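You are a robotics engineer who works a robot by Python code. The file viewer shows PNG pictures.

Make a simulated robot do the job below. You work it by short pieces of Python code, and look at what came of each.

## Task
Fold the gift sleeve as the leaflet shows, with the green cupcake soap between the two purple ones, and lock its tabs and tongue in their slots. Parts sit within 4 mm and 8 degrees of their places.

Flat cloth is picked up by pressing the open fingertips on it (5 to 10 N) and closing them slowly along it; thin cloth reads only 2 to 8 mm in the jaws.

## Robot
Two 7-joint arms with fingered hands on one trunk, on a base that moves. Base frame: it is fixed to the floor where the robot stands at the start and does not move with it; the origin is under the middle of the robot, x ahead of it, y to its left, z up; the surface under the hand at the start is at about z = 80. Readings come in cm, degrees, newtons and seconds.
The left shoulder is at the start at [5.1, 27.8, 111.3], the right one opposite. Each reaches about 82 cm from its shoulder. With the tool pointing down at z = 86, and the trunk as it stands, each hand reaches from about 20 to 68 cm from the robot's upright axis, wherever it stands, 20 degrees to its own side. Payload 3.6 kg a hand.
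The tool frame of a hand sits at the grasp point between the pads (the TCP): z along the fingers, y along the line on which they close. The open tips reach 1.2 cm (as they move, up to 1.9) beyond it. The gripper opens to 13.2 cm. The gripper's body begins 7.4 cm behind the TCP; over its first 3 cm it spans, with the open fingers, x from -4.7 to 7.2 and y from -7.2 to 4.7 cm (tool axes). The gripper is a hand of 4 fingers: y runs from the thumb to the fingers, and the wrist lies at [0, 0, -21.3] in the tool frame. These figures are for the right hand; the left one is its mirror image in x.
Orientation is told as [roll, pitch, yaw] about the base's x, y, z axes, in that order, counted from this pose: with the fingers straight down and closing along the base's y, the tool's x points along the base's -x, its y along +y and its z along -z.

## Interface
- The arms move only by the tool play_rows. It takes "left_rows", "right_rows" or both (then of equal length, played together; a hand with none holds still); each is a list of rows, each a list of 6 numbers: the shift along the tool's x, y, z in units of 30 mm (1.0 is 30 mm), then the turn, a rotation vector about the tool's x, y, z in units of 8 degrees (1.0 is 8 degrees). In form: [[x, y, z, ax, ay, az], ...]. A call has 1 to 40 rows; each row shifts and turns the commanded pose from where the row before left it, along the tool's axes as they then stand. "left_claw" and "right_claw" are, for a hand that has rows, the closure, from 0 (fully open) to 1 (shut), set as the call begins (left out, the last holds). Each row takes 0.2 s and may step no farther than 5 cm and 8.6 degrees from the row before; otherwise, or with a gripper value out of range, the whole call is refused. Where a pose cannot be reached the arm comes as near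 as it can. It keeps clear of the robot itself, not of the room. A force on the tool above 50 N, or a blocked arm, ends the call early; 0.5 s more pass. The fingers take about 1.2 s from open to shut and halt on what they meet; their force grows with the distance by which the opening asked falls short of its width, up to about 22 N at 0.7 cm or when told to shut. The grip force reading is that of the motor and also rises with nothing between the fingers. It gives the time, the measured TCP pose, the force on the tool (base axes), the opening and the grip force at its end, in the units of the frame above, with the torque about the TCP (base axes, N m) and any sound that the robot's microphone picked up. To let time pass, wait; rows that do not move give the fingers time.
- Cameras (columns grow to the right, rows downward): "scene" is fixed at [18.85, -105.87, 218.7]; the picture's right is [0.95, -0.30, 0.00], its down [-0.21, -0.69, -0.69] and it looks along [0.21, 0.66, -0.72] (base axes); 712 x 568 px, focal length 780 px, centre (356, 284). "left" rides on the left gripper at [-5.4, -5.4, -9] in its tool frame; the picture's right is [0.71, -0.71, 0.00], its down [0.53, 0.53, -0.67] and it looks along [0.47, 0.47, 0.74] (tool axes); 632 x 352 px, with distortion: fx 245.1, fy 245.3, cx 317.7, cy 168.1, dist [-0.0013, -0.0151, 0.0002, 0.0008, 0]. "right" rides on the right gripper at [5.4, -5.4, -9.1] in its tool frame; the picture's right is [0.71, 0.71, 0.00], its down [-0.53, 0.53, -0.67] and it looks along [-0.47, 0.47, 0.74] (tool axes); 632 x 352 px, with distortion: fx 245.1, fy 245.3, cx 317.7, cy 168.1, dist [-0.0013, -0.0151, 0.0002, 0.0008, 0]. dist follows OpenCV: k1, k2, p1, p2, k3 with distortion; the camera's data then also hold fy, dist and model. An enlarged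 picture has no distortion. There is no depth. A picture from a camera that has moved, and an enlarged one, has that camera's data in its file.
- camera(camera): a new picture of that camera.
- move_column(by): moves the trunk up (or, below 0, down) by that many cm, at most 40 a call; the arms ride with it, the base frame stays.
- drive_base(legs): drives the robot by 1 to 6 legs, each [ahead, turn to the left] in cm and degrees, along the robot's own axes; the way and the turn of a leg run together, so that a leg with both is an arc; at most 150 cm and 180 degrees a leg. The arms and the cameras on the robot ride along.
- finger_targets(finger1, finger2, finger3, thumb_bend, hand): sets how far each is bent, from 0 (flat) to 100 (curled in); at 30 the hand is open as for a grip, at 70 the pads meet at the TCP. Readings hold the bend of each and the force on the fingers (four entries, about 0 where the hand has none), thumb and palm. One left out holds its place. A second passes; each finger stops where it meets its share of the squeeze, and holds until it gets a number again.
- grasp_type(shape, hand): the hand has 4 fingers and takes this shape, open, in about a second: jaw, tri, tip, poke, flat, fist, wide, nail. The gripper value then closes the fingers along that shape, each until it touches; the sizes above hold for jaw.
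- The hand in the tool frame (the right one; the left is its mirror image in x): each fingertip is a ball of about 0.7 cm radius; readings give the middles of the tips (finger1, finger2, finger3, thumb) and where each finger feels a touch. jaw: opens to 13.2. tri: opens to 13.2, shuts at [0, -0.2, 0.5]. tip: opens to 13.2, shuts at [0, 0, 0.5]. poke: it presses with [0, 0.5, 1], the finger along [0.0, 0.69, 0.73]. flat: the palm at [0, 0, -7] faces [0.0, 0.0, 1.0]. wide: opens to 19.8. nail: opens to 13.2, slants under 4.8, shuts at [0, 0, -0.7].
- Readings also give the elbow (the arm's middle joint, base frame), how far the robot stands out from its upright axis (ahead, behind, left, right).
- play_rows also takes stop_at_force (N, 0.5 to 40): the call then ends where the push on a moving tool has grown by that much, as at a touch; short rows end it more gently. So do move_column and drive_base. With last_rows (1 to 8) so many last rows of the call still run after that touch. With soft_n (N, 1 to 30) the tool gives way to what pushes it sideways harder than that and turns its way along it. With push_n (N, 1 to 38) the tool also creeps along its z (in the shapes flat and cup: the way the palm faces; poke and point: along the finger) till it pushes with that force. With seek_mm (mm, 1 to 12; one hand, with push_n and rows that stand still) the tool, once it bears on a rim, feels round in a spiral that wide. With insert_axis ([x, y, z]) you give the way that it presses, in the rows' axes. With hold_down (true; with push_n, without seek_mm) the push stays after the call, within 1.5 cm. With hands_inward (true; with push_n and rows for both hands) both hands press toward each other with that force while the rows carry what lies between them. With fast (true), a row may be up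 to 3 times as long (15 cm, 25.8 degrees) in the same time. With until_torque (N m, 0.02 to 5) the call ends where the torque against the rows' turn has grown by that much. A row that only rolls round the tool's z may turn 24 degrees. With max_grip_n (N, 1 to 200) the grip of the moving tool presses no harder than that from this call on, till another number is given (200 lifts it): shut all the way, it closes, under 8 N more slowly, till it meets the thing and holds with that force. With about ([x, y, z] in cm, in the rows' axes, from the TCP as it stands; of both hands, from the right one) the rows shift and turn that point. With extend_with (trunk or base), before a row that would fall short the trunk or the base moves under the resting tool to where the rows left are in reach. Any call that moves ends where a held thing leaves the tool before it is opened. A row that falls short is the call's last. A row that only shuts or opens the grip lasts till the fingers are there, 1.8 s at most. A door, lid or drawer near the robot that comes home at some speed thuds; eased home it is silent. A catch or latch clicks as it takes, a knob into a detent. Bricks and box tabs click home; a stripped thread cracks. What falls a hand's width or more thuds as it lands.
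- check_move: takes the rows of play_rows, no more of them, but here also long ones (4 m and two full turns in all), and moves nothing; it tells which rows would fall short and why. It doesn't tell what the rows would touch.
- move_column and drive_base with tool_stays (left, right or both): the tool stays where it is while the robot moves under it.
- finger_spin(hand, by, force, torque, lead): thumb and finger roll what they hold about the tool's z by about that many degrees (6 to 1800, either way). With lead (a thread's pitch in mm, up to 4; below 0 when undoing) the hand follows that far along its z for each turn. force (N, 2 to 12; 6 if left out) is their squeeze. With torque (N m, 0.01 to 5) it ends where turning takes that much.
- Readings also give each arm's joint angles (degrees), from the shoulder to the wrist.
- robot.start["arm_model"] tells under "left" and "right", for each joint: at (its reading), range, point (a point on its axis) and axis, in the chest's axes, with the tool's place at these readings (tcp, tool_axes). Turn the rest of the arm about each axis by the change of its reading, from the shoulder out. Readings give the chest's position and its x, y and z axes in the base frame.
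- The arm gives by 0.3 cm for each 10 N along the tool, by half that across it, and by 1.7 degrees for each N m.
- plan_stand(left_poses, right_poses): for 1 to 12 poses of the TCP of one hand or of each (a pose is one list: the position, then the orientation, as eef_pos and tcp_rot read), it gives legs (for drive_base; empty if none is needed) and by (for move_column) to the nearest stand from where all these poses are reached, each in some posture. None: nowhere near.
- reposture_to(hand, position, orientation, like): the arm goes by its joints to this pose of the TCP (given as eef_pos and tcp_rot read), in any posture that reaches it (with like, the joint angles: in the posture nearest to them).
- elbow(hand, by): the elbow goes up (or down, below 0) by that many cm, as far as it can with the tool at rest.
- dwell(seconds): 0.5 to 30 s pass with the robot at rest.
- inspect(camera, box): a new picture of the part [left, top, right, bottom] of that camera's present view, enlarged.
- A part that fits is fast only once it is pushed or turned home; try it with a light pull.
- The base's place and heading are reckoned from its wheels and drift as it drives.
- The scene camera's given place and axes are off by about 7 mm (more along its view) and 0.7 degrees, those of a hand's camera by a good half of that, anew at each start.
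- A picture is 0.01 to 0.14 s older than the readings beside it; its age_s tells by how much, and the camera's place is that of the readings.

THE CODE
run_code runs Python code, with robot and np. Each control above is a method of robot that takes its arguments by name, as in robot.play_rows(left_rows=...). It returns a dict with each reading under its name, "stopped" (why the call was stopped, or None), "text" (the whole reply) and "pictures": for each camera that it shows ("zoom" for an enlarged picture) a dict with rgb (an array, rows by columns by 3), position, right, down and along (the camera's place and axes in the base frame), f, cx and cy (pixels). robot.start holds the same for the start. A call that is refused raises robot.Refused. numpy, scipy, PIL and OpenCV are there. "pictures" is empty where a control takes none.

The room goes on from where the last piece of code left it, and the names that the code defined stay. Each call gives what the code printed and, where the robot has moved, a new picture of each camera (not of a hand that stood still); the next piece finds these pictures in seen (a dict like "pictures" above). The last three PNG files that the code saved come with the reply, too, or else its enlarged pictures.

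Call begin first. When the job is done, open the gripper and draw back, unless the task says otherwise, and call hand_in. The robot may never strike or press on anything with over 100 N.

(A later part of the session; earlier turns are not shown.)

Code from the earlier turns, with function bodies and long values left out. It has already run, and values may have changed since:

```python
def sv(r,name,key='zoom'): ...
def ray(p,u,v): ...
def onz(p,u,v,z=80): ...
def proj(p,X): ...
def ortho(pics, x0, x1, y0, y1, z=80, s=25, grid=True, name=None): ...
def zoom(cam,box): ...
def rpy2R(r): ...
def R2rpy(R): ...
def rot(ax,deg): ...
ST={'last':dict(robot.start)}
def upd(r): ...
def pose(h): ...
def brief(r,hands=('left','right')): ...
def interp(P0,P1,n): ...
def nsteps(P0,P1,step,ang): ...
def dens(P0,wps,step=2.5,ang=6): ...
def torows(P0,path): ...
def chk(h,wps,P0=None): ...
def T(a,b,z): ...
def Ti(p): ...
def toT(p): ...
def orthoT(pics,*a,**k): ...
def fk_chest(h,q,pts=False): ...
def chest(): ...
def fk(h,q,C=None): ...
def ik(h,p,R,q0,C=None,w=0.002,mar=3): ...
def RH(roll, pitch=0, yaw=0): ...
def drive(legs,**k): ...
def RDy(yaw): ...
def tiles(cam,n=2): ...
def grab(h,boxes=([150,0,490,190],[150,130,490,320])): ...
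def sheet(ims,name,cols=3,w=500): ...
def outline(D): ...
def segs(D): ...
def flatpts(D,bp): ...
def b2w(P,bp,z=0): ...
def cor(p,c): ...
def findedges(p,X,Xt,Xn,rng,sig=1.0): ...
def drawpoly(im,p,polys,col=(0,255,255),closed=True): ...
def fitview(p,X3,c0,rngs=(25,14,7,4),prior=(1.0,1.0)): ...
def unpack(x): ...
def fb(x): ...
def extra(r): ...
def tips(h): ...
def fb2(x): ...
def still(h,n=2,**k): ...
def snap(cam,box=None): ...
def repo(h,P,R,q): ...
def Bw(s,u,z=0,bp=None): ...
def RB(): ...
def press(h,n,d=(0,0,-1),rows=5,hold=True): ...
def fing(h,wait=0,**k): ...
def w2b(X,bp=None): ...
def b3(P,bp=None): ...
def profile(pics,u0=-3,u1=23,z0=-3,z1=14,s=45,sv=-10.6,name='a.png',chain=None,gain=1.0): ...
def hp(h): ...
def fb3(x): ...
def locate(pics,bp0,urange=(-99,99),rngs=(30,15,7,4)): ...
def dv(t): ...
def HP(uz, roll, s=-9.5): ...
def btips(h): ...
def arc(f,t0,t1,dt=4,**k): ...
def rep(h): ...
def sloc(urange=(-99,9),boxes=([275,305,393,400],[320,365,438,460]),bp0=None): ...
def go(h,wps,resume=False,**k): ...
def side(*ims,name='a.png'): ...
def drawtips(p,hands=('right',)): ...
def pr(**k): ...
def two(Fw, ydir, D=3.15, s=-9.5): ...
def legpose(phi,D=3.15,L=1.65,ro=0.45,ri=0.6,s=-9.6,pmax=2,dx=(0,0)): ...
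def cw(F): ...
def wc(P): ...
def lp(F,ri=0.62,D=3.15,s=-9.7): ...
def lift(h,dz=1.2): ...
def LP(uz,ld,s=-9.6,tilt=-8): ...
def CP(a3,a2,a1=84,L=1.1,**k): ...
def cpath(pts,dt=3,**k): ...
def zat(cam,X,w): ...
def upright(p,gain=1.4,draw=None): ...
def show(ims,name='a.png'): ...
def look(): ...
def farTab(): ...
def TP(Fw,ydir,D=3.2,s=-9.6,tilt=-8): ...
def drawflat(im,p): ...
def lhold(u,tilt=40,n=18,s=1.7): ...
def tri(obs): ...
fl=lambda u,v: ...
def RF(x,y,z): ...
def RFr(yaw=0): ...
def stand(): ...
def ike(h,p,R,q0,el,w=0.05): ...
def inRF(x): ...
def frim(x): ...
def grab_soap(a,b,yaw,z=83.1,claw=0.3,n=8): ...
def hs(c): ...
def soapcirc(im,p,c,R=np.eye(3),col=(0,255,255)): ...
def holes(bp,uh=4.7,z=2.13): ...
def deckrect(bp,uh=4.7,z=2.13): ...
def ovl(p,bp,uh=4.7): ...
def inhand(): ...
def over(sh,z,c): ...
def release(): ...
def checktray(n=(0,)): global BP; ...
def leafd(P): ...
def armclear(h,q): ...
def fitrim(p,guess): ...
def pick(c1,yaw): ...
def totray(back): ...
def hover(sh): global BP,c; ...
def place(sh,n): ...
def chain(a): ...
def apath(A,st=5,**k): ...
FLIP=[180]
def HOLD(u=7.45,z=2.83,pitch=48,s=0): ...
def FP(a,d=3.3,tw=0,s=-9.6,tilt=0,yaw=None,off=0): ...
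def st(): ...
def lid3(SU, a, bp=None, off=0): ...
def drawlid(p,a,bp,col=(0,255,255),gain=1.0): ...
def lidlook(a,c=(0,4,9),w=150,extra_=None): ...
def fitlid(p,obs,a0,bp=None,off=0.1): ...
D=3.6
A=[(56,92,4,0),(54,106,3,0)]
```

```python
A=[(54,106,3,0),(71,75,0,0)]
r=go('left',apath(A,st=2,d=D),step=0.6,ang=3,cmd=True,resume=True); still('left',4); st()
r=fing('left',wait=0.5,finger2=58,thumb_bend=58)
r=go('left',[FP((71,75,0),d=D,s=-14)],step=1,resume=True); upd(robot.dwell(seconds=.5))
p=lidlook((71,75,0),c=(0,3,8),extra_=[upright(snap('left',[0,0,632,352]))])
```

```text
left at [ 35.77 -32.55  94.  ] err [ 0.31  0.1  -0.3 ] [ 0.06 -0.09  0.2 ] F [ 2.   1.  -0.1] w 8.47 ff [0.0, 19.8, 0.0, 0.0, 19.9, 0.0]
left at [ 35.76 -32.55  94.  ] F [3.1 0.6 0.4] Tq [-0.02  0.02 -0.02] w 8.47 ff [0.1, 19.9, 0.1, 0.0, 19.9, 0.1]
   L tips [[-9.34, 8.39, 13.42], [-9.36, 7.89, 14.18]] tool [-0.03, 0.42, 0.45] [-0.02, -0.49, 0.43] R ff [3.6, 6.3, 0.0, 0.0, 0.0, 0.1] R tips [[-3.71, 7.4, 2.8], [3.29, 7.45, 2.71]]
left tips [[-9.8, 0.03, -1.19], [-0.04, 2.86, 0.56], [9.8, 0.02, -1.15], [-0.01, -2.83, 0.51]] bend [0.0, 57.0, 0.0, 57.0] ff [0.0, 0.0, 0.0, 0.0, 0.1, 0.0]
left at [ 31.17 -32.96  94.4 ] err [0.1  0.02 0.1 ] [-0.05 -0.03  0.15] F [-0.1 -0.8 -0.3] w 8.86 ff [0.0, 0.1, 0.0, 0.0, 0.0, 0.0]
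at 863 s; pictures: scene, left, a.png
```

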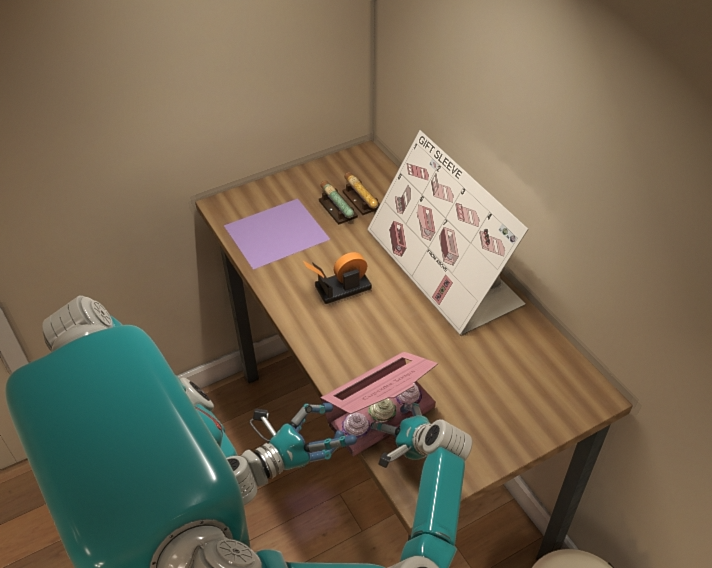

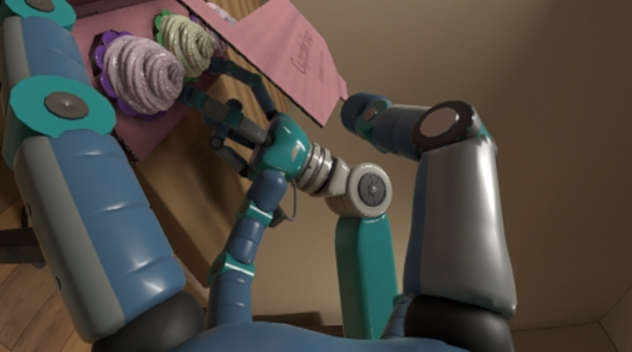

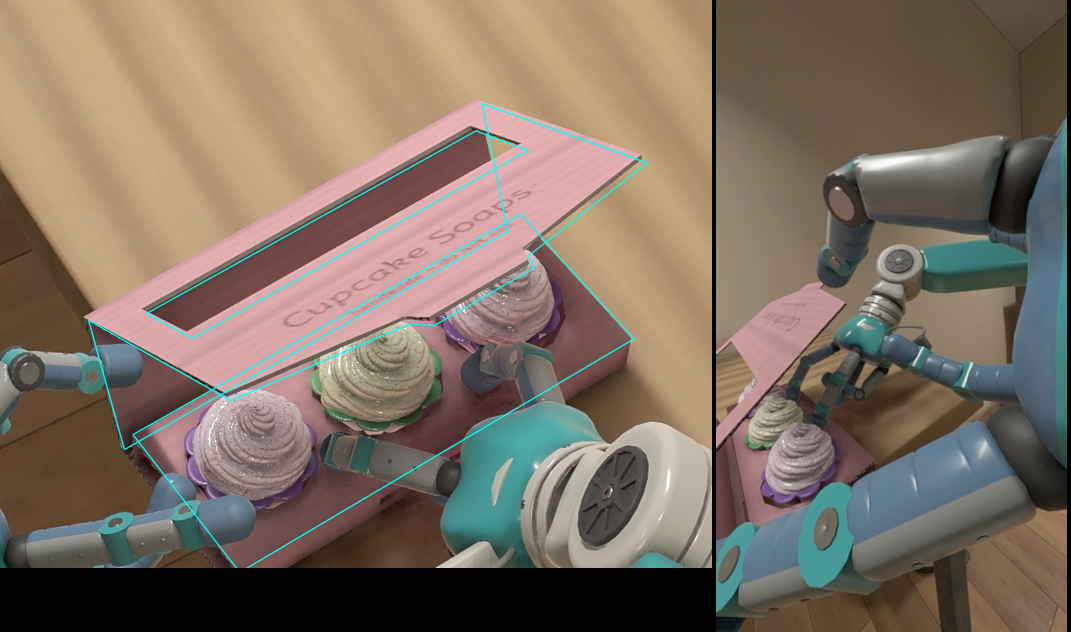

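```python
a0=fitlid(p,[((10.6,7.41),(477,99)),((10.6,21.06),(641,155)),((8.8,9.71),(471,126)),((3.0,23.06),(526,247)),((-10.6,7.41),(86,316)),((-8.8,9.71),(145,309)),((-8.8,14.17),(187,332))],(70,75,0))
def lp(A,st=3,d=3.4,s=-9.65):
    out=[]
    for a,b in zip(A[:-1],A[1:]):
        a=np.array(a,float);b=np.array(b,float); n=max(1,int(np.ceil(abs(b-a).max()/st)))
        for t in np.linspace(0,1,n+1)[1:]:
            x=a+(b-a)*t; out.append(FP(x[:3],d=d,s=s,tw=x[3],yaw=x[4],tilt=x[5]))
    return out
w1=FP(a0,d=3.4,s=-15,yaw=0); FLIP[0]=0
w2=FP(a0,d=3.4,s=-15,yaw=0); wm=(w1[0],RB()@RH(180-sum(a0)+90)@rot([0,0,1],180))
w3=FP(a0,d=3.4,s=-14,yaw=16); w4=FP(a0,d=3.4,s=-9.65,yaw=16)
A6=[list(a0)+[0,3,0],(68,82,25,25,3,0),(60,78,60,30,-3,0),(56,70,95,28,-6,5),(56,68,124,25,-6,8)]
r=chk('left',[w1,wm,w2,w3,w4,FP(a0,d=3.4,s=-9.65,yaw=3)]+lp(A6,st=18))
```

```text
angles [69.2 75.8  0.7] res [ 1.7  0.7  1.3  0.2  1.3  0.2 -3.   0.6 -0.6  0.2 -2.3 -0.5  0.9 -0.4]
left hand would fall short: row 1, 2, 3, 4, 5, 6, 7, 8, 9, 10 (row 1: the arm would meet the robot's body; short by 0.4 cm and 1.0 degrees; another posture of the arm reaches the last pose; with extend_with the robot looks for a place from which the rows are in reach)
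left fingertips at the last pose, as now bent (base frame): [[37.6, -19.2, 81.1], [41.5, -21.0, 90.6], [40.0, -19.2, 100.6], [39.1, -15.9, 90.8]]
at 863 s; pictures: scene
```

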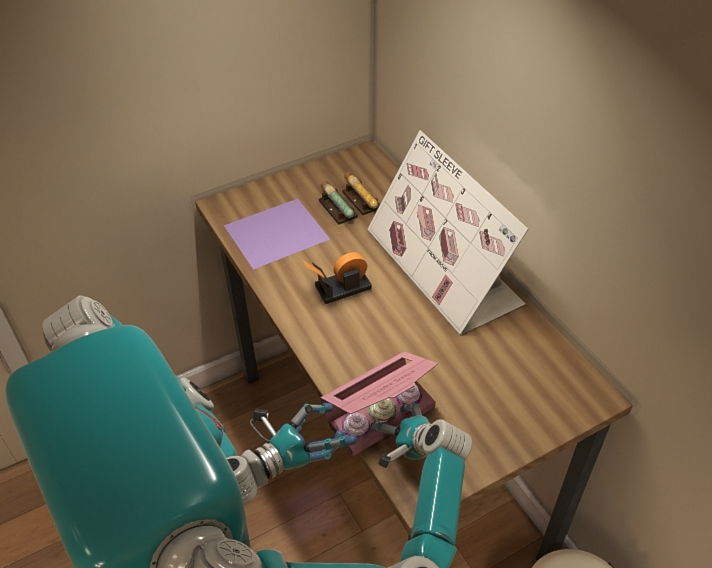

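```python
fd=180-sum(a0); c0=b3([-14.0,0,14])
Wr=[(c0,RB()@RH(fd+180)),(c0,RB()@RH(fd+180+90)),(c0,RB()@RH(fd+359))]
w3=FP(a0,d=3.4,s=-12.6,yaw=8)
r=chk('left',Wr+[w3,w4,FP(a0,d=3.4,s=-9.65,yaw=3)]+lp(A6,st=18))
```

```text
left hand would fall short: row 10 (row 10: the arm would meet the robot's body; short by 2.0 cm and 2.0 degrees; another posture of the arm reaches the last pose; with extend_with the robot looks for a place from which the rows are in reach)
left fingertips at the last pose, as now bent (base frame): [[37.6, -19.2, 81.2], [41.5, -21.0, 90.6], [40.0, -19.2, 100.6], [39.1, -15.9, 90.9]]
at 863 s; pictures: scene
```

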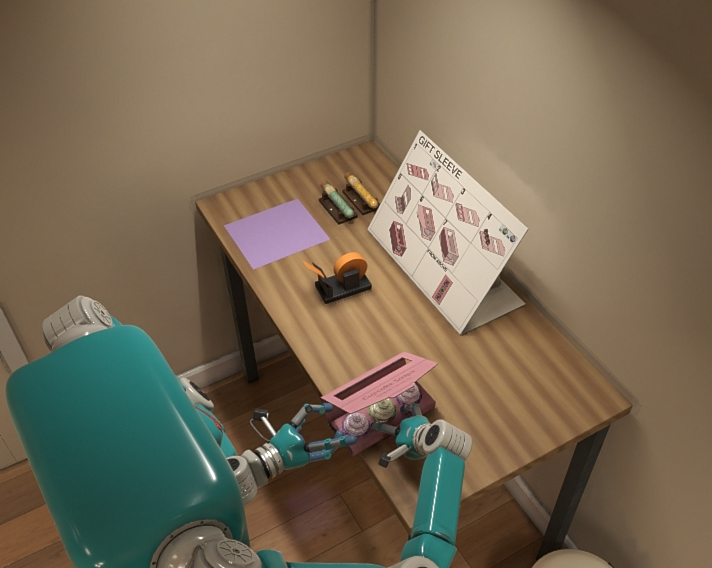

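```python
lift('right',1.5)
p_,R_=pose('right'); r=go('right',[(p_+RB()@T(0,-2.5,1.0),R_)],step=1,resume=True)
r=drive([[-6,0]],tool_stays='right'); print(stand(),btips('right')[:2],btips('left'))
c0=b3([-17.0,2,14]); Wr=[(c0,RB()@RH(fd+180)),(c0,RB()@RH(fd+180+90)),(c0,RB()@RH(fd+359))]
w3=FP(a0,d=3.4,s=-13.5,yaw=8)
r=chk('left',Wr+[w3,w4,FP(a0,d=3.4,s=-9.65,yaw=3)]+lp(A6,st=18)); r=chk('right',[HOLD()])
```

```text
right at [ 45.64 -36.64  83.35] err [-0.08 -0.08 -0.19] [0. 0. 0.] F [-0.2  1.1 -0.7] w 5.22 ff [0.1, 0.0, 0.1, 0.0, 0.0, 0.0]
None [-4.9, -34.53, 15.9] [62.9, 26.1, 34.6, 43.6]
(np.float64(-12.200505010916114), np.float64(-32.67229066776021), 3.5) [[-3.39 10.15  5.11]
 [ 3.27 10.26  5.17]] [[-21.88   0.15   8.65]
 [-19.59   9.73  11.7 ]
 [-20.77  16.37  19.59]
 [-19.66   6.58  16.44]]
left hand would fall short: row 10 (row 10: the arm would meet the robot's body; short by 2.2 cm and 3.0 degrees; another posture of the arm reaches the last pose; with extend_with the robot looks for a place from which the rows are in reach)
left fingertips at the last pose, as now bent (base frame): [[37.5, -19.1, 81.2], [41.3, -21.0, 90.6], [39.8, -19.2, 100.7], [39.0, -15.9, 90.9]]
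every row is in reach
right fingertips at the last pose, as now bent (base frame): [[47.7, -21.5, 83.1], [54.1, -19.7, 83.0], [51.0, -24.2, 83.4], [53.7, -23.8, 84.9]]
at 868 s; pictures: scene, right, left
```

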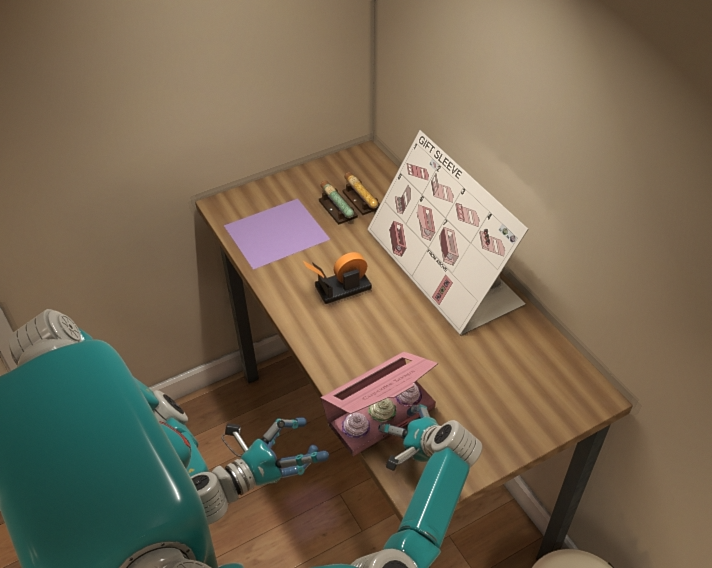

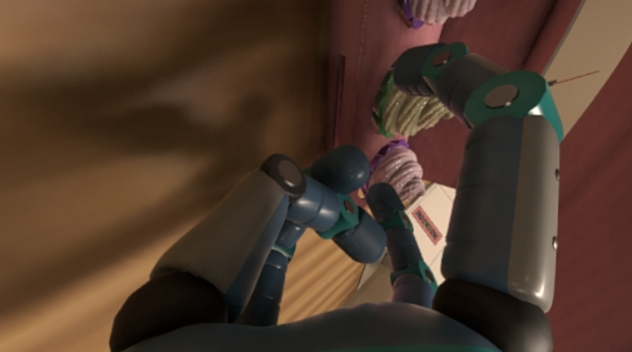

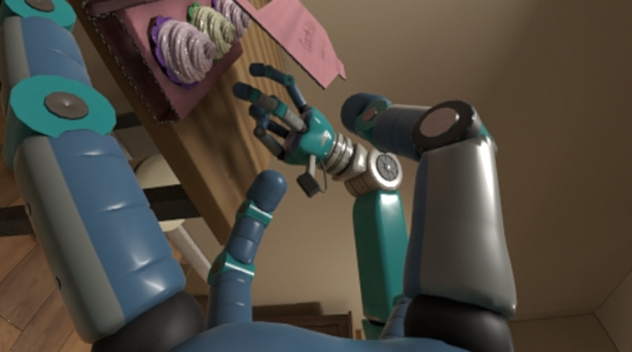

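```python
r=go('left',Wr,step=2,ang=8); print(ST['last']['left_joint angles'],Ti(ST['last']['left_elbow']))
r=chk('left',[w3,w4,FP(a0,d=3.4,s=-9.65,yaw=3)]+lp(A6,st=18))
upd(robot.dwell(seconds=.5))
def full(a,w=(90,90,90)):
    C=chain(a); return C
out=profile(hp('left'),u0=-6,u1=14,z0=-2,z1=18,s=40,chain=chain(a0)[:4],gain=1.5,name=None); show([out,upright(snap('left',[0,0,632,352]))])
```

```text
left at [ 27.98 -26.85  94.27] err [-0.13  0.06  0.07] [-0.09 -0.01  0.05] F [ 0.6 -1.   0.5] w 8.86 ff [0.1, 0.0, 0.1, 0.0, 0.1, 0.0]
[1.6, -2.8, -55.9, 119.7, -72.8, -61.4, 86.5] [-9.61 -8.15 81.5 ]
every row is in reach
left fingertips at the last pose, as now bent (base frame): [[37.7, -19.1, 81.1], [41.5, -21.0, 90.6], [39.9, -19.2, 100.6], [39.1, -16.0, 90.9]]
at 875 s; pictures: scene, left, a.png
```

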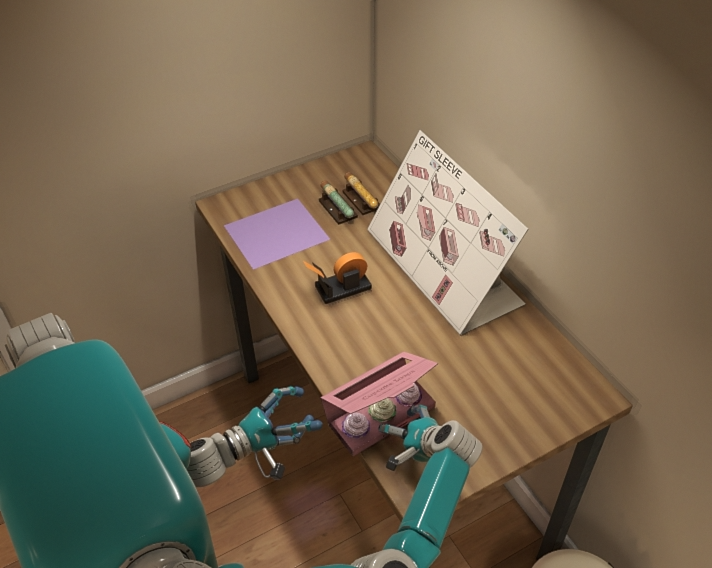

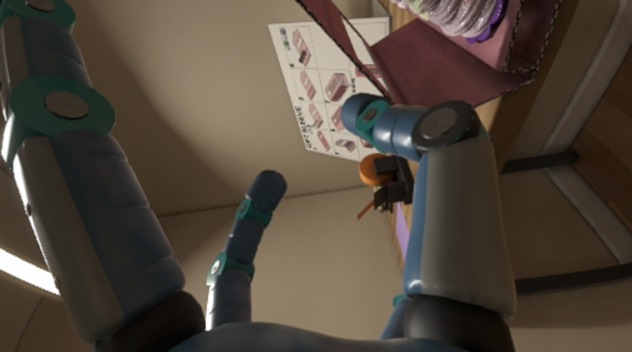

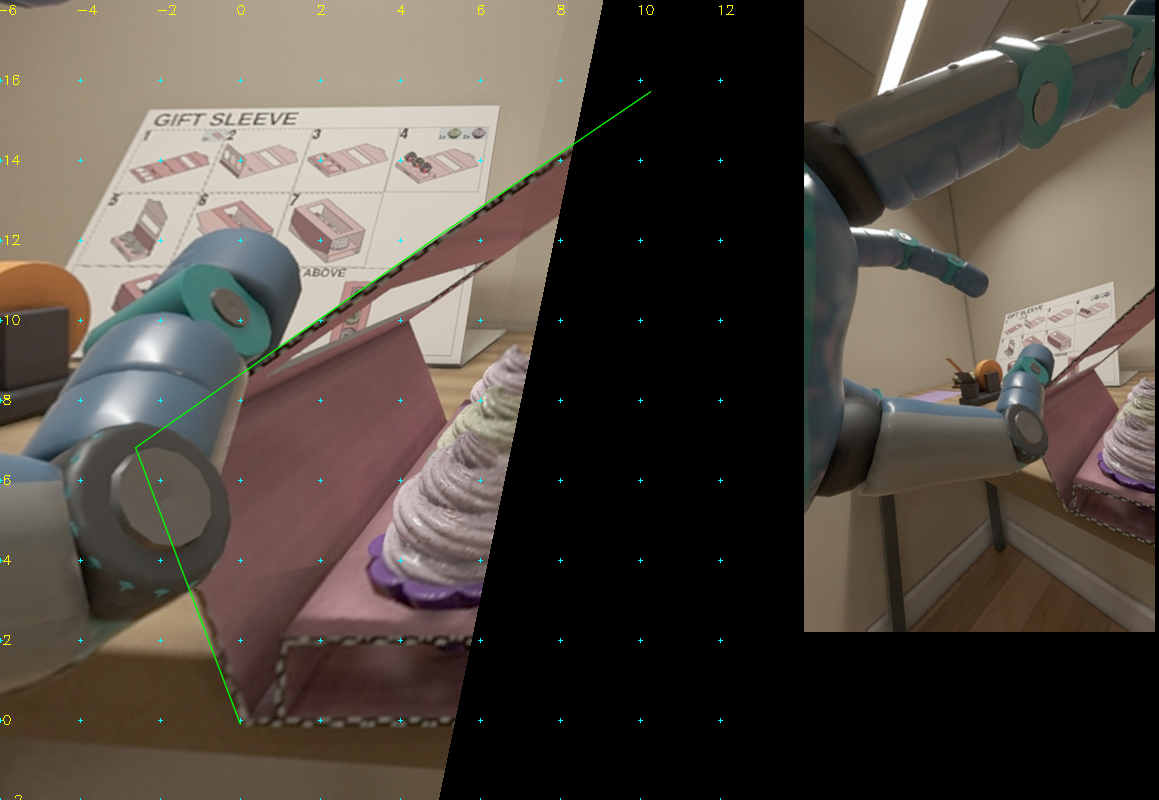

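```python
def rhold(n=10):
    go('right',[HOLD(u=7.6,z=3.9)],step=0.7,stop_at_force=3,quiet=True)
    go('right',[HOLD(u=7.5,z=2.6)],step=0.25,stop_at_force=3,quiet=True)
    for i in range(3):
        r=press('right',n,rows=8)
        if not r['stopped']: break
    print(btips('right')[:2])
rhold()
r=go('left',[w3],step=1.5,ang=5); r=still('left',4,left_claw=0.8)
r=go('left',[FP(a0,d=3.4,s=-12.8,yaw=16),w4],step=0.6,ang=4,stop_at_force=2.5,cmd=True); print(btips('left'))
show([zat('scene',b3([-10,8,14]),80)['rgb'],upright(snap('left',[200,40,440,220]))])
```

```text
STOPPED: stopped in row 5 (right hand): the force on the tool changed by as much as was asked; the commanded pose now lies on the row's line, as far along as the tool got
right p [51.99, -23.47, 81.2] rot [32.4, 28.0, -19.9] F [0.7, -0.5, 2.1] w 5.22 ff [0.3, 1.5, 0.0, 0.0, 0.1, 0.0]
  > right joints allow a turn about the tool's z of: [190.0, -150.0]
  > stopped in row 5 (right hand): the force on the tool changed by as much as was asked; the commanded pose now lies on the row's line, as far along as the tool got
  > stopped in row 5 (right hand): the force on the tool changed by as much as was asked; the commanded pose now lies on the row's line, as far along as the tool got
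right at [ 45.77 -33.97  81.01] F [-0.2 -2.1 10.4] Tq [0.35 0.01 0.04] w 5.25 ff [4.6, 5.5, 0.1, 0.0, 0.0, 0.0]
[[-3.34  7.56  2.66]
 [ 3.4   7.57  2.69]]
left at [ 31.54 -32.44  94.14] err [-0.    0.07 -0.14] [ 0.06 -0.08 -0.03] F [ 0.5 -0.4  0.3] w 8.86 ff [0.1, 0.1, 0.0, 0.0, 0.0, 0.0]
left at [ 31.54 -32.44  94.14] F [-0.4 -0.7  0.6] Tq [0.01 0.02 0.  ] w 2.54 ff [0.1, 0.0, 0.1, 0.1, 0.0, 0.0]
left at [ 35.26 -32.21  94.25] err [-0.15  0.06 -0.06] [ 0.37 -0.31 -0.09] F [-0.6  0.5 -0.5] w 2.59 ff [0.1, 0.0, 0.0, 0.0, 0.0, 0.1]
[[ -8.68  15.69  19.38]
 [ -9.79   6.58  15.67]
 [-13.78   0.33   8.93]
 [ -9.79   8.86  12.36]]
at 887 s; pictures: scene, right, left, a.png
```

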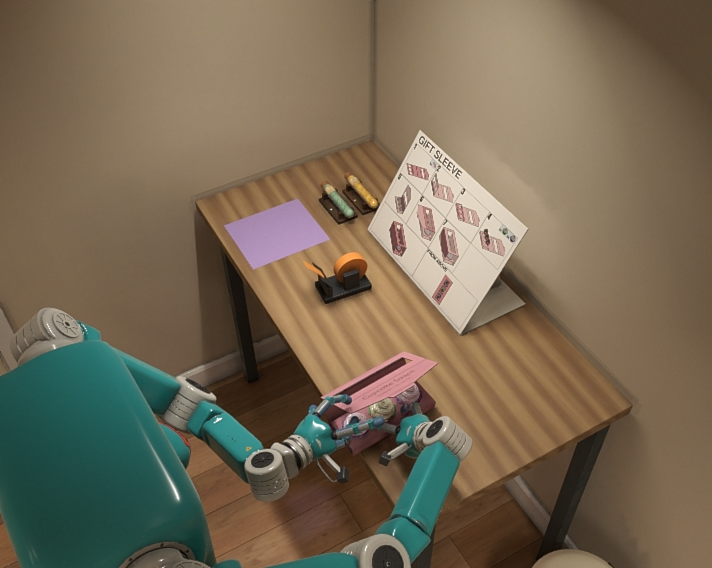

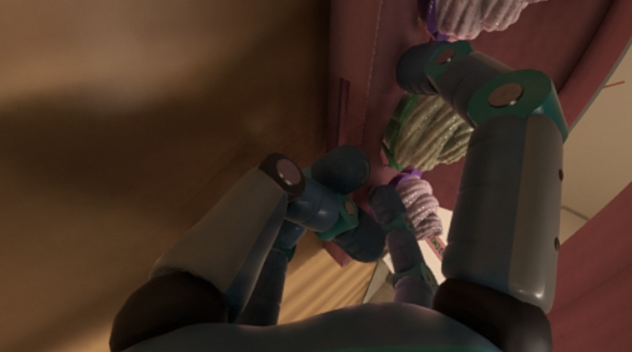

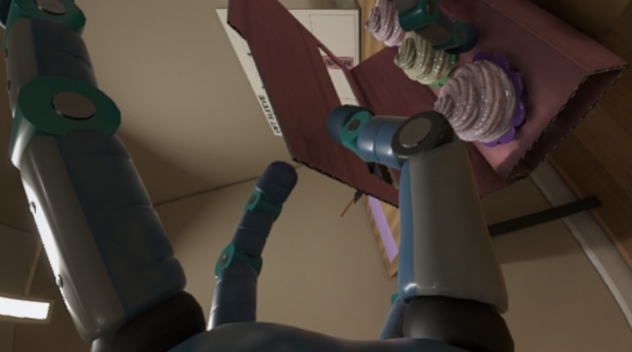

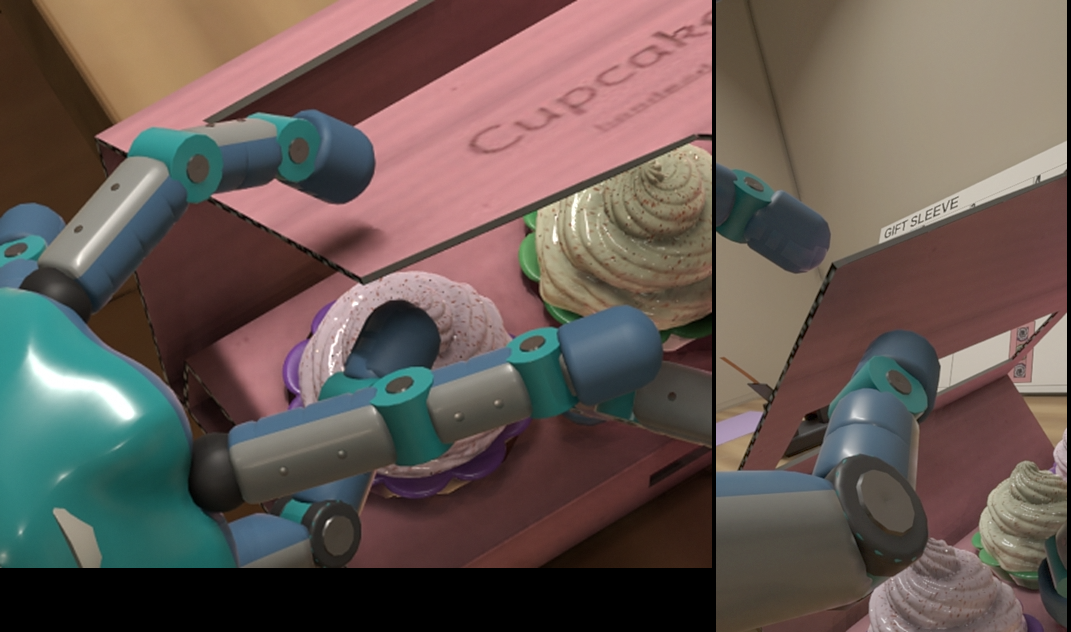

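```python
r=still('left',8,left_claw=1.0); r=fing('left',wait=0.8,finger1=0,finger3=0)
r=go('left',[FP(a0,d=3.4,s=-9.7,yaw=3)],step=1,ang=3,cmd=True)
r=go('left',lp(A6[:3],st=3,s=-9.7),step=0.8,ang=4,cmd=True,resume=True,stop_at_force=6); still('left',4); st()
def lprof(a,**k):
    kk=dict(u0=-6,u1=14,z0=-1,z1=16,s=36,gain=1.6,name=None); kk.update(k); return profile(hp('left'),chain=chain(a)[:4],**kk)
p=lidlook((60,78,60),c=(0,3,8),extra_=[lprof((60,78,60))])
```

```text
left at [ 35.4  -32.18  94.22] F [ 2.   0.5 -0.1] Tq [-0.02 -0.04 -0.02] w 0.01 ff [0.0, 19.1, 0.1, 0.0, 19.1, 0.0]
left tips [[-9.77, -0.02, -1.07], [0.04, 0.49, 0.56], [10.07, -0.01, -1.4], [-0.01, -0.49, 0.36]] bend [2.0, 71.0, 0.0, 71.0] ff [0.0, 19.1, 0.1, 0.0, 19.1, 0.0]
left at [ 35.39 -32.19  94.09] err [ 0.07 -0.01 -0.16] [ 0.33  0.27 -0.02] F [ 2.3 -0.2  0.8] w 8.42 ff [0.1, 19.3, 0.0, 0.0, 19.2, 0.0]
left at [ 35.29 -30.69  91.53] err [ 0.07  0.09 -0.14] [-0.11 -0.22  0.19] F [ 0.  -1.6 -0.5] w 8.42 ff [0.0, 25.8, 0.1, 0.0, 26.2, 0.0]
left at [ 35.29 -30.71  91.52] F [ 1.5 -0.  -1. ] Tq [-0.1  -0.09  0.04] w 8.42 ff [0.0, 25.5, 0.0, 0.1, 26.2, 0.0]
   L tips [[-9.62, 6.88, 11.66], [-9.77, 5.99, 10.97]] tool [-0.09, 0.63, 0.51] [-0.01, -0.49, 0.36] R ff [3.5, 6.1, 0.0, 0.0, 0.0, 0.0] R tips [[-3.29, 7.32, 2.86], [3.59, 7.39, 2.83]]
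at 900 s; pictures: scene, left, a.png
```

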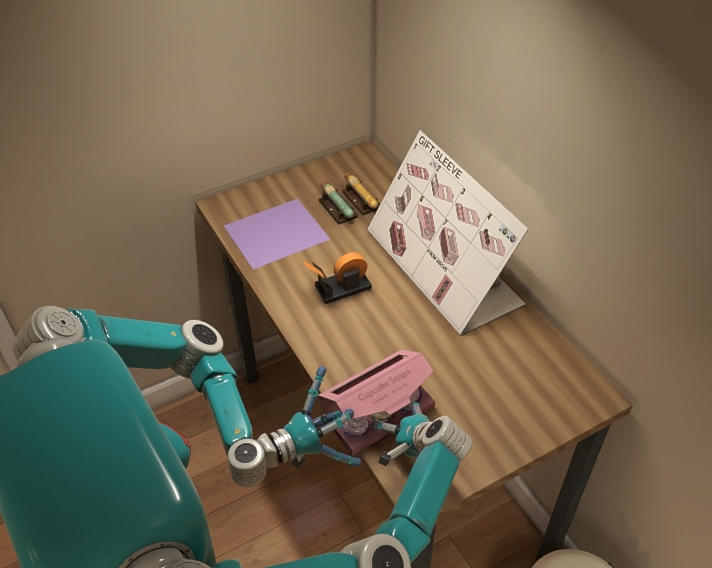

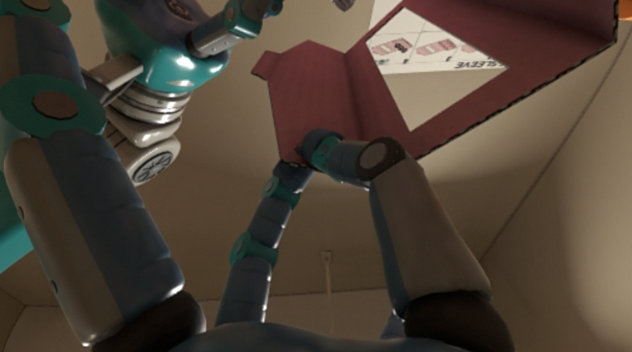

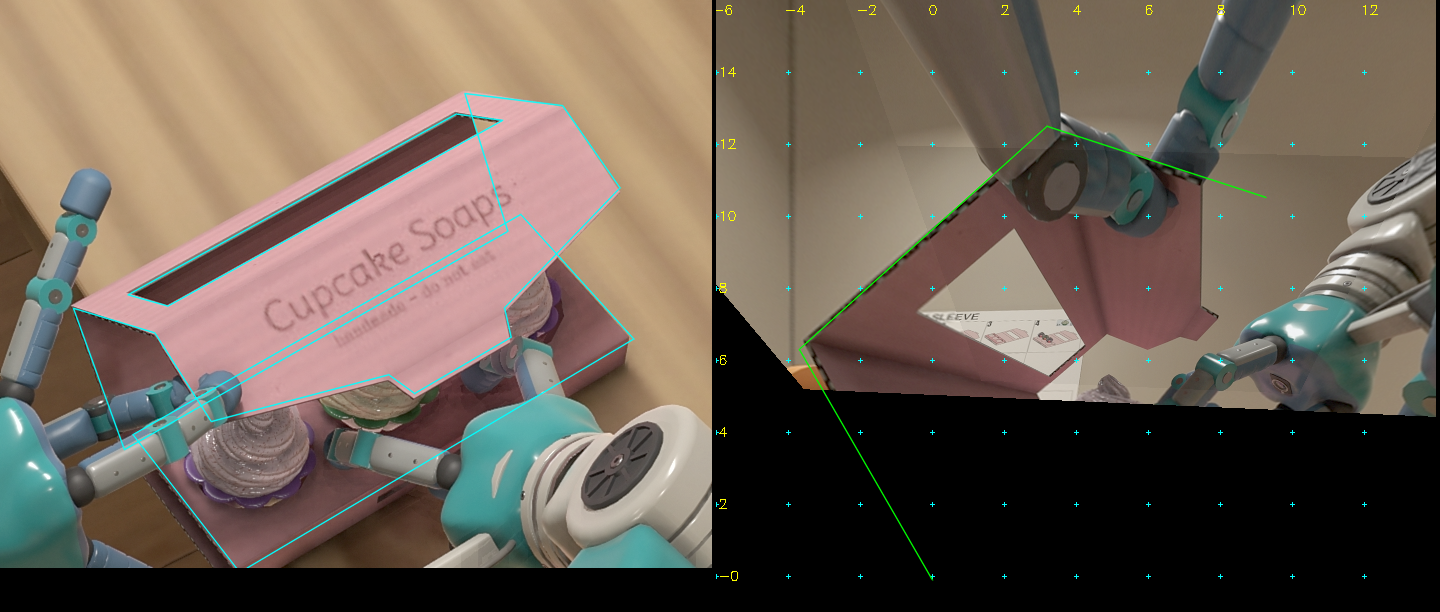

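```python
A=[A6[2],A6[3],(56,68,110,26,-6,7)]
r=go('left',lp(A,st=3,s=-9.7),step=0.8,ang=4,cmd=True,resume=True,stop_at_force=5); still('left',4); st(); print(ST['last']['left_touch'])
p=lidlook((56,68,110),c=(0,3,8),extra_=[lprof((56,68,110))])
```

```text
left at [ 35.04 -27.46  91.17] err [ 0.07  0.03 -0.05] [ 0.01 -0.11 -0.11] F [-0.3 -0.3 -0.2] w 8.43 ff [0.0, 22.6, 0.0, 0.0, 22.3, 0.0]
left at [ 35.04 -27.46  91.17] F [ 0.2 -1.   0.1] Tq [-0.05 -0.09 -0.05] w 8.43 ff [0.0, 22.5, 0.1, 0.0, 22.4, 0.0]
   L tips [[-9.54, 3.52, 11.04], [-9.83, 2.55, 10.83]] tool [0.04, 0.53, 0.52] [-0.01, -0.49, 0.36] R ff [3.8, 6.3, 0.0, 0.0, 0.1, 0.0] R tips [[-3.44, 7.41, 2.78], [3.57, 7.5, 2.75]]
[None, [-0.27, 0.34, 0.65], None, [0.15, -0.12, 0.38]]
at 905 s; pictures: scene, left, a.png
```

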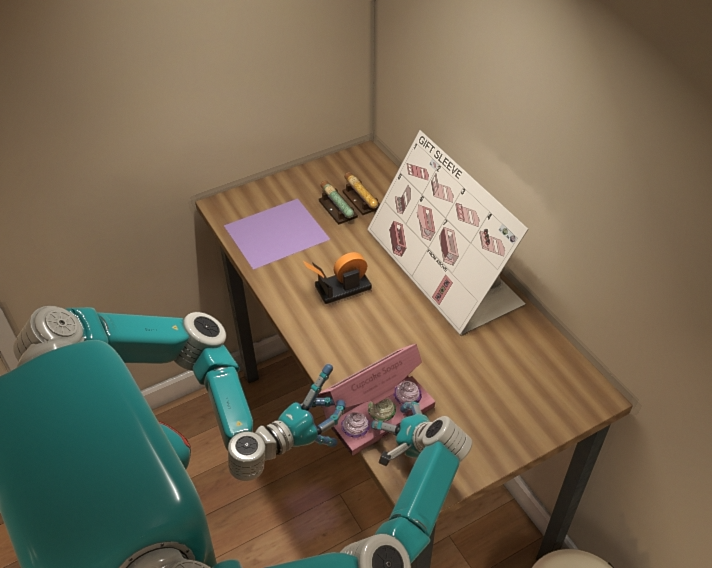

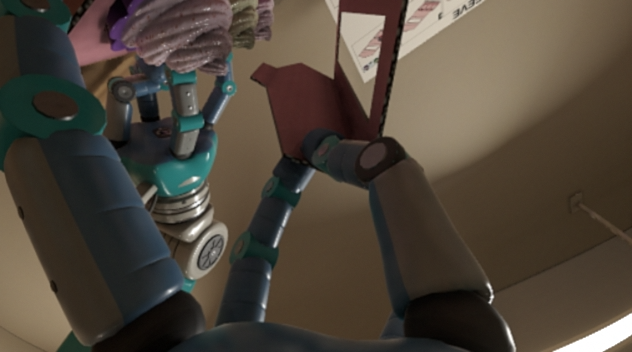

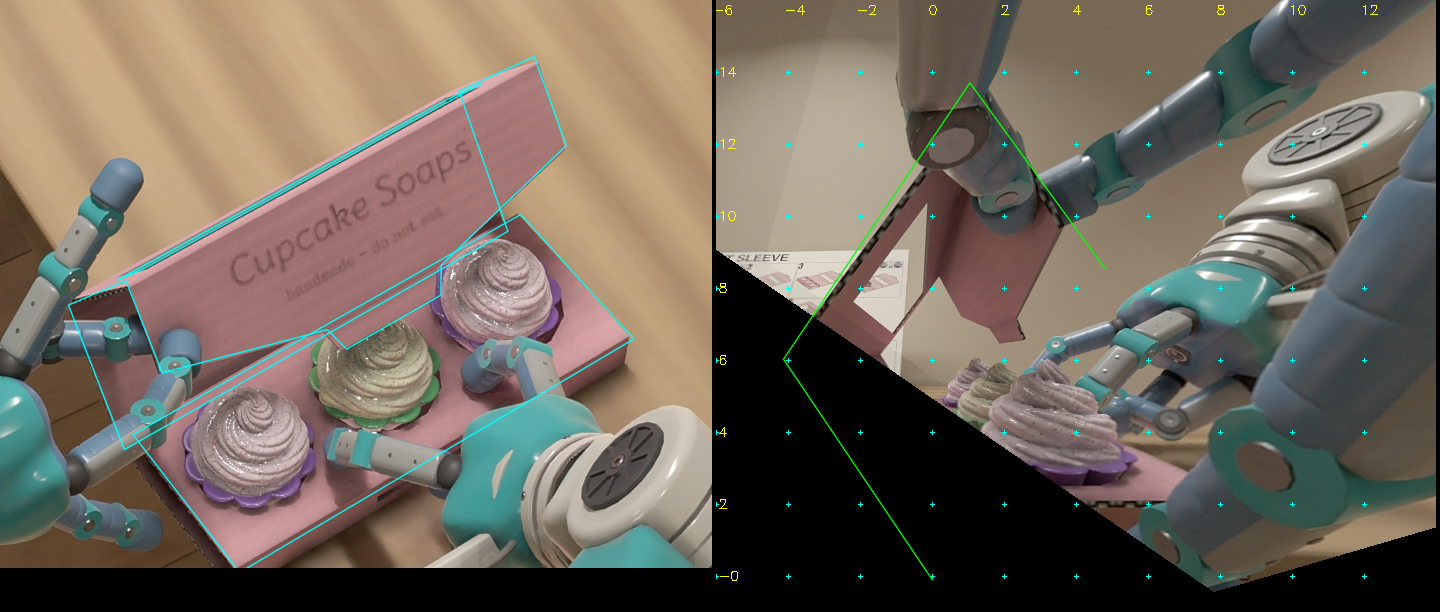

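```python
A=[(56,68,110,26,-6,7),(56,66,123.5,24,-6,9)]
r=go('left',lp(A,st=1.5,s=-9.7),step=0.4,ang=2,cmd=True,resume=True,stop_at_force=4); still('left',4); st(); print(ST['last']['left_touch'])
p=lidlook((56,66,124),c=(0,3,8),extra_=[lprof((56,66,124),u0=-5,u1=7,z0=5,z1=16,s=55)])
```

```text
left at [ 34.86 -26.61  90.89] err [-0.05  0.05 -0.16] [0.11 0.25 0.27] F [ 1.2 -0.3  0.2] w 8.43 ff [0.1, 22.0, 0.0, 0.1, 21.6, 0.0]
left at [ 34.88 -26.63  90.93] F [ 0.  -0.4  1. ] Tq [-0.08 -0.08 -0.09] w 8.43 ff [0.0, 22.1, 0.0, 0.0, 21.9, 0.0]
   L tips [[-9.63, 2.67, 10.72], [-9.77, 1.78, 10.7]] tool [0.04, 0.53, 0.52] [0.03, -0.37, 0.52] R ff [4.1, 6.0, 0.0, 0.0, 0.1, 0.0] R tips [[-3.45, 7.41, 2.78], [3.57, 7.49, 2.74]]
[None, [-0.21, 0.39, 0.68], None, [0.1, -0.07, 0.38]]
at 909 s; pictures: scene, left, a.png
```

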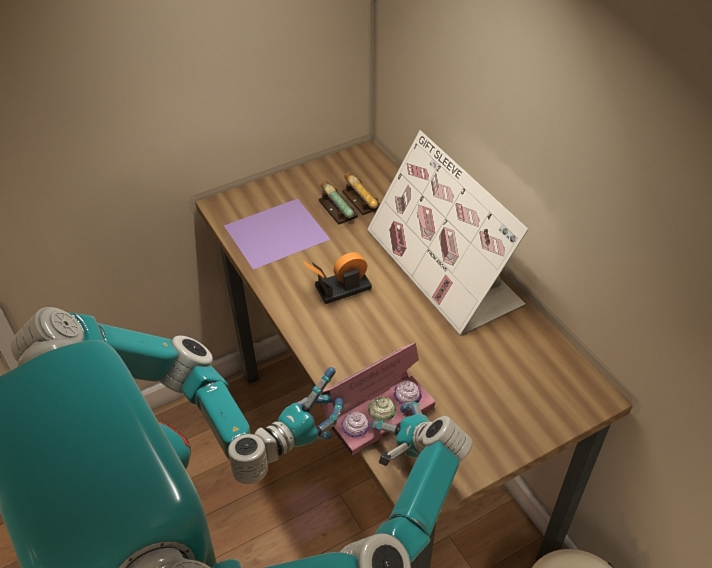

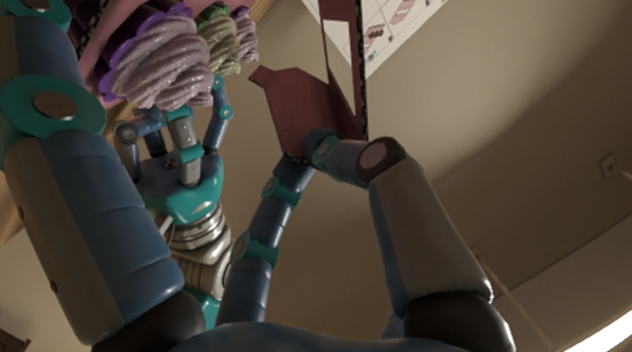

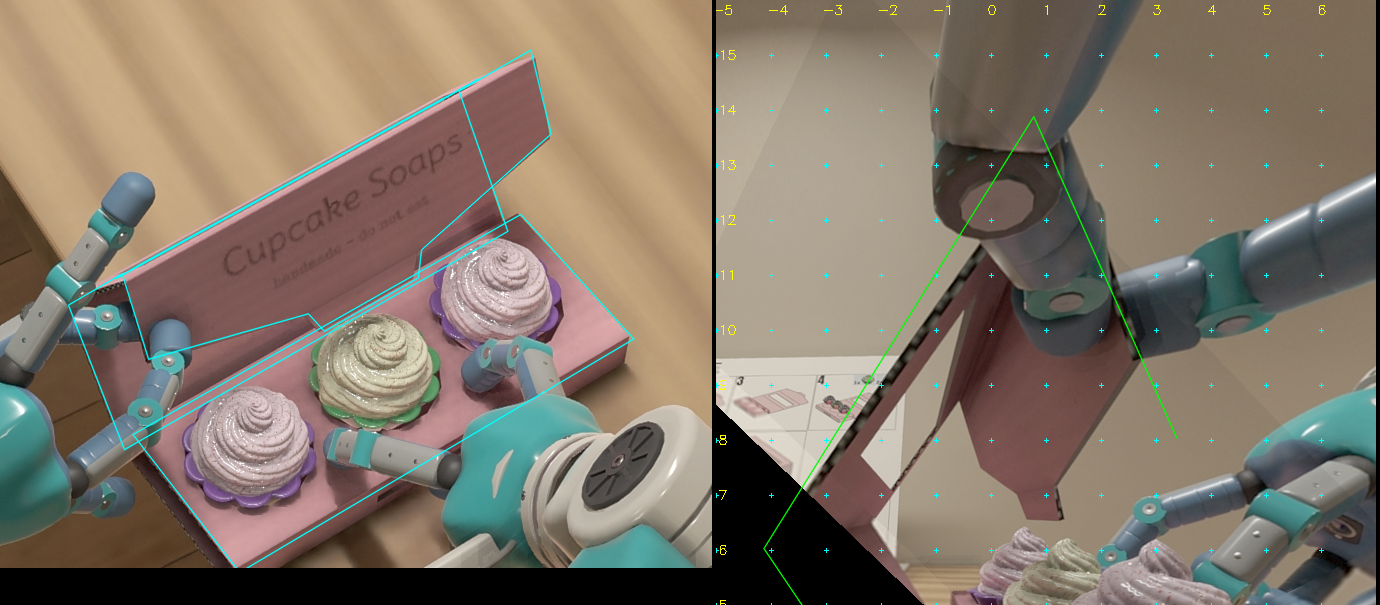

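```python
A=[(56,66,123.5,24,-6,9),(62,66,108,12,-5,4),(67,64,94,0,-3,0)]
r=go('left',lp(A,st=3,s=-9.7),step=0.8,ang=4,cmd=True,resume=True); still('left',3); st()
lift('right',0.8)
p_,R_=pose('right'); r=go('right',[(p_+RB()@T(0,-3,0.6),R_),(p_+RB()@T(0,-9,4),R_)],step=1,resume=True)
A=[(67,64,94,0,-3,0),(68,74,94,0,-3,0)]
r=go('left',lp(A,st=2,s=-9.7),step=0.6,ang=3,cmd=True,resume=True); still('left',3)
r=fing('left',wait=0.5,finger2=61,thumb_bend=61)
r=go('left',[FP((68,74,94),d=3.4,s=-13,yaw=-3)],step=0.8,resume=True); upd(robot.dwell(seconds=.5))
p=lidlook((68,74,94),c=(0,3,8),extra_=[lprof((68,74,94))])
```

```text
left at [ 35.25 -29.85  91.38] err [ 0.1   0.11 -0.13] [ 0.18 -0.07  0.22] F [2.1 0.2 0.4] w 8.43 ff [0.1, 18.9, 0.0, 0.0, 19.0, 0.0]
left at [ 35.26 -29.84  91.39] F [ 2.7  0.2 -0.1] Tq [0.03 0.03 0.03] w 8.43 ff [0.0, 18.9, 0.0, 0.1, 19.1, 0.1]
   L tips [[-9.64, 5.88, 11.55], [-9.68, 5.23, 10.95]] tool [-0.02, 0.56, 0.45] [0.01, -0.33, 0.41] R ff [4.1, 6.0, 0.0, 0.0, 0.1, 0.1] R tips [[-3.45, 7.41, 2.77], [3.57, 7.49, 2.73]]
right at [ 46.58 -43.02  85.78] err [ 0.11 -0.24  0.05] [0.  0.  0.1] F [-0.   0.3  0.6] w 5.21 ff [0.0, 0.0, 0.1, 0.0, 0.1, 0.0]
left at [ 35.36 -30.53  89.85] err [ 0.14  0.27 -0.02] [0.12 0.26 0.29] F [ 1.2 -0.1 -0.3] w 8.43 ff [0.0, 19.4, 0.0, 0.0, 19.5, 0.1]
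left at [ 35.17 -30.62  89.76] F [-0.3  0.4 -0.8] Tq [ 0.01  0.02 -0.01] w 8.43 ff [0.0, 19.4, 0.1, 0.0, 19.6, 0.0]
left tips [[-9.77, -0.02, -1.07], [-0.03, 2.21, 0.5], [9.83, -0.01, -1.18], [-0.03, -2.24, 0.52]] bend [1.0, 61.0, 0.0, 60.0] ff [0.1, 0.0, 0.0, 0.0, 0.0, 0.1]
left at [ 32.   -31.11  89.79] err [ 0.07 -0.06 -0.08] [0.12 0.15 0.13] F [-0.2  0.8  0.7] w 8.68 ff [0.0, 0.0, 0.0, 0.0, 0.0, 0.0]
at 923 s; pictures: scene, right, left, a.png
```

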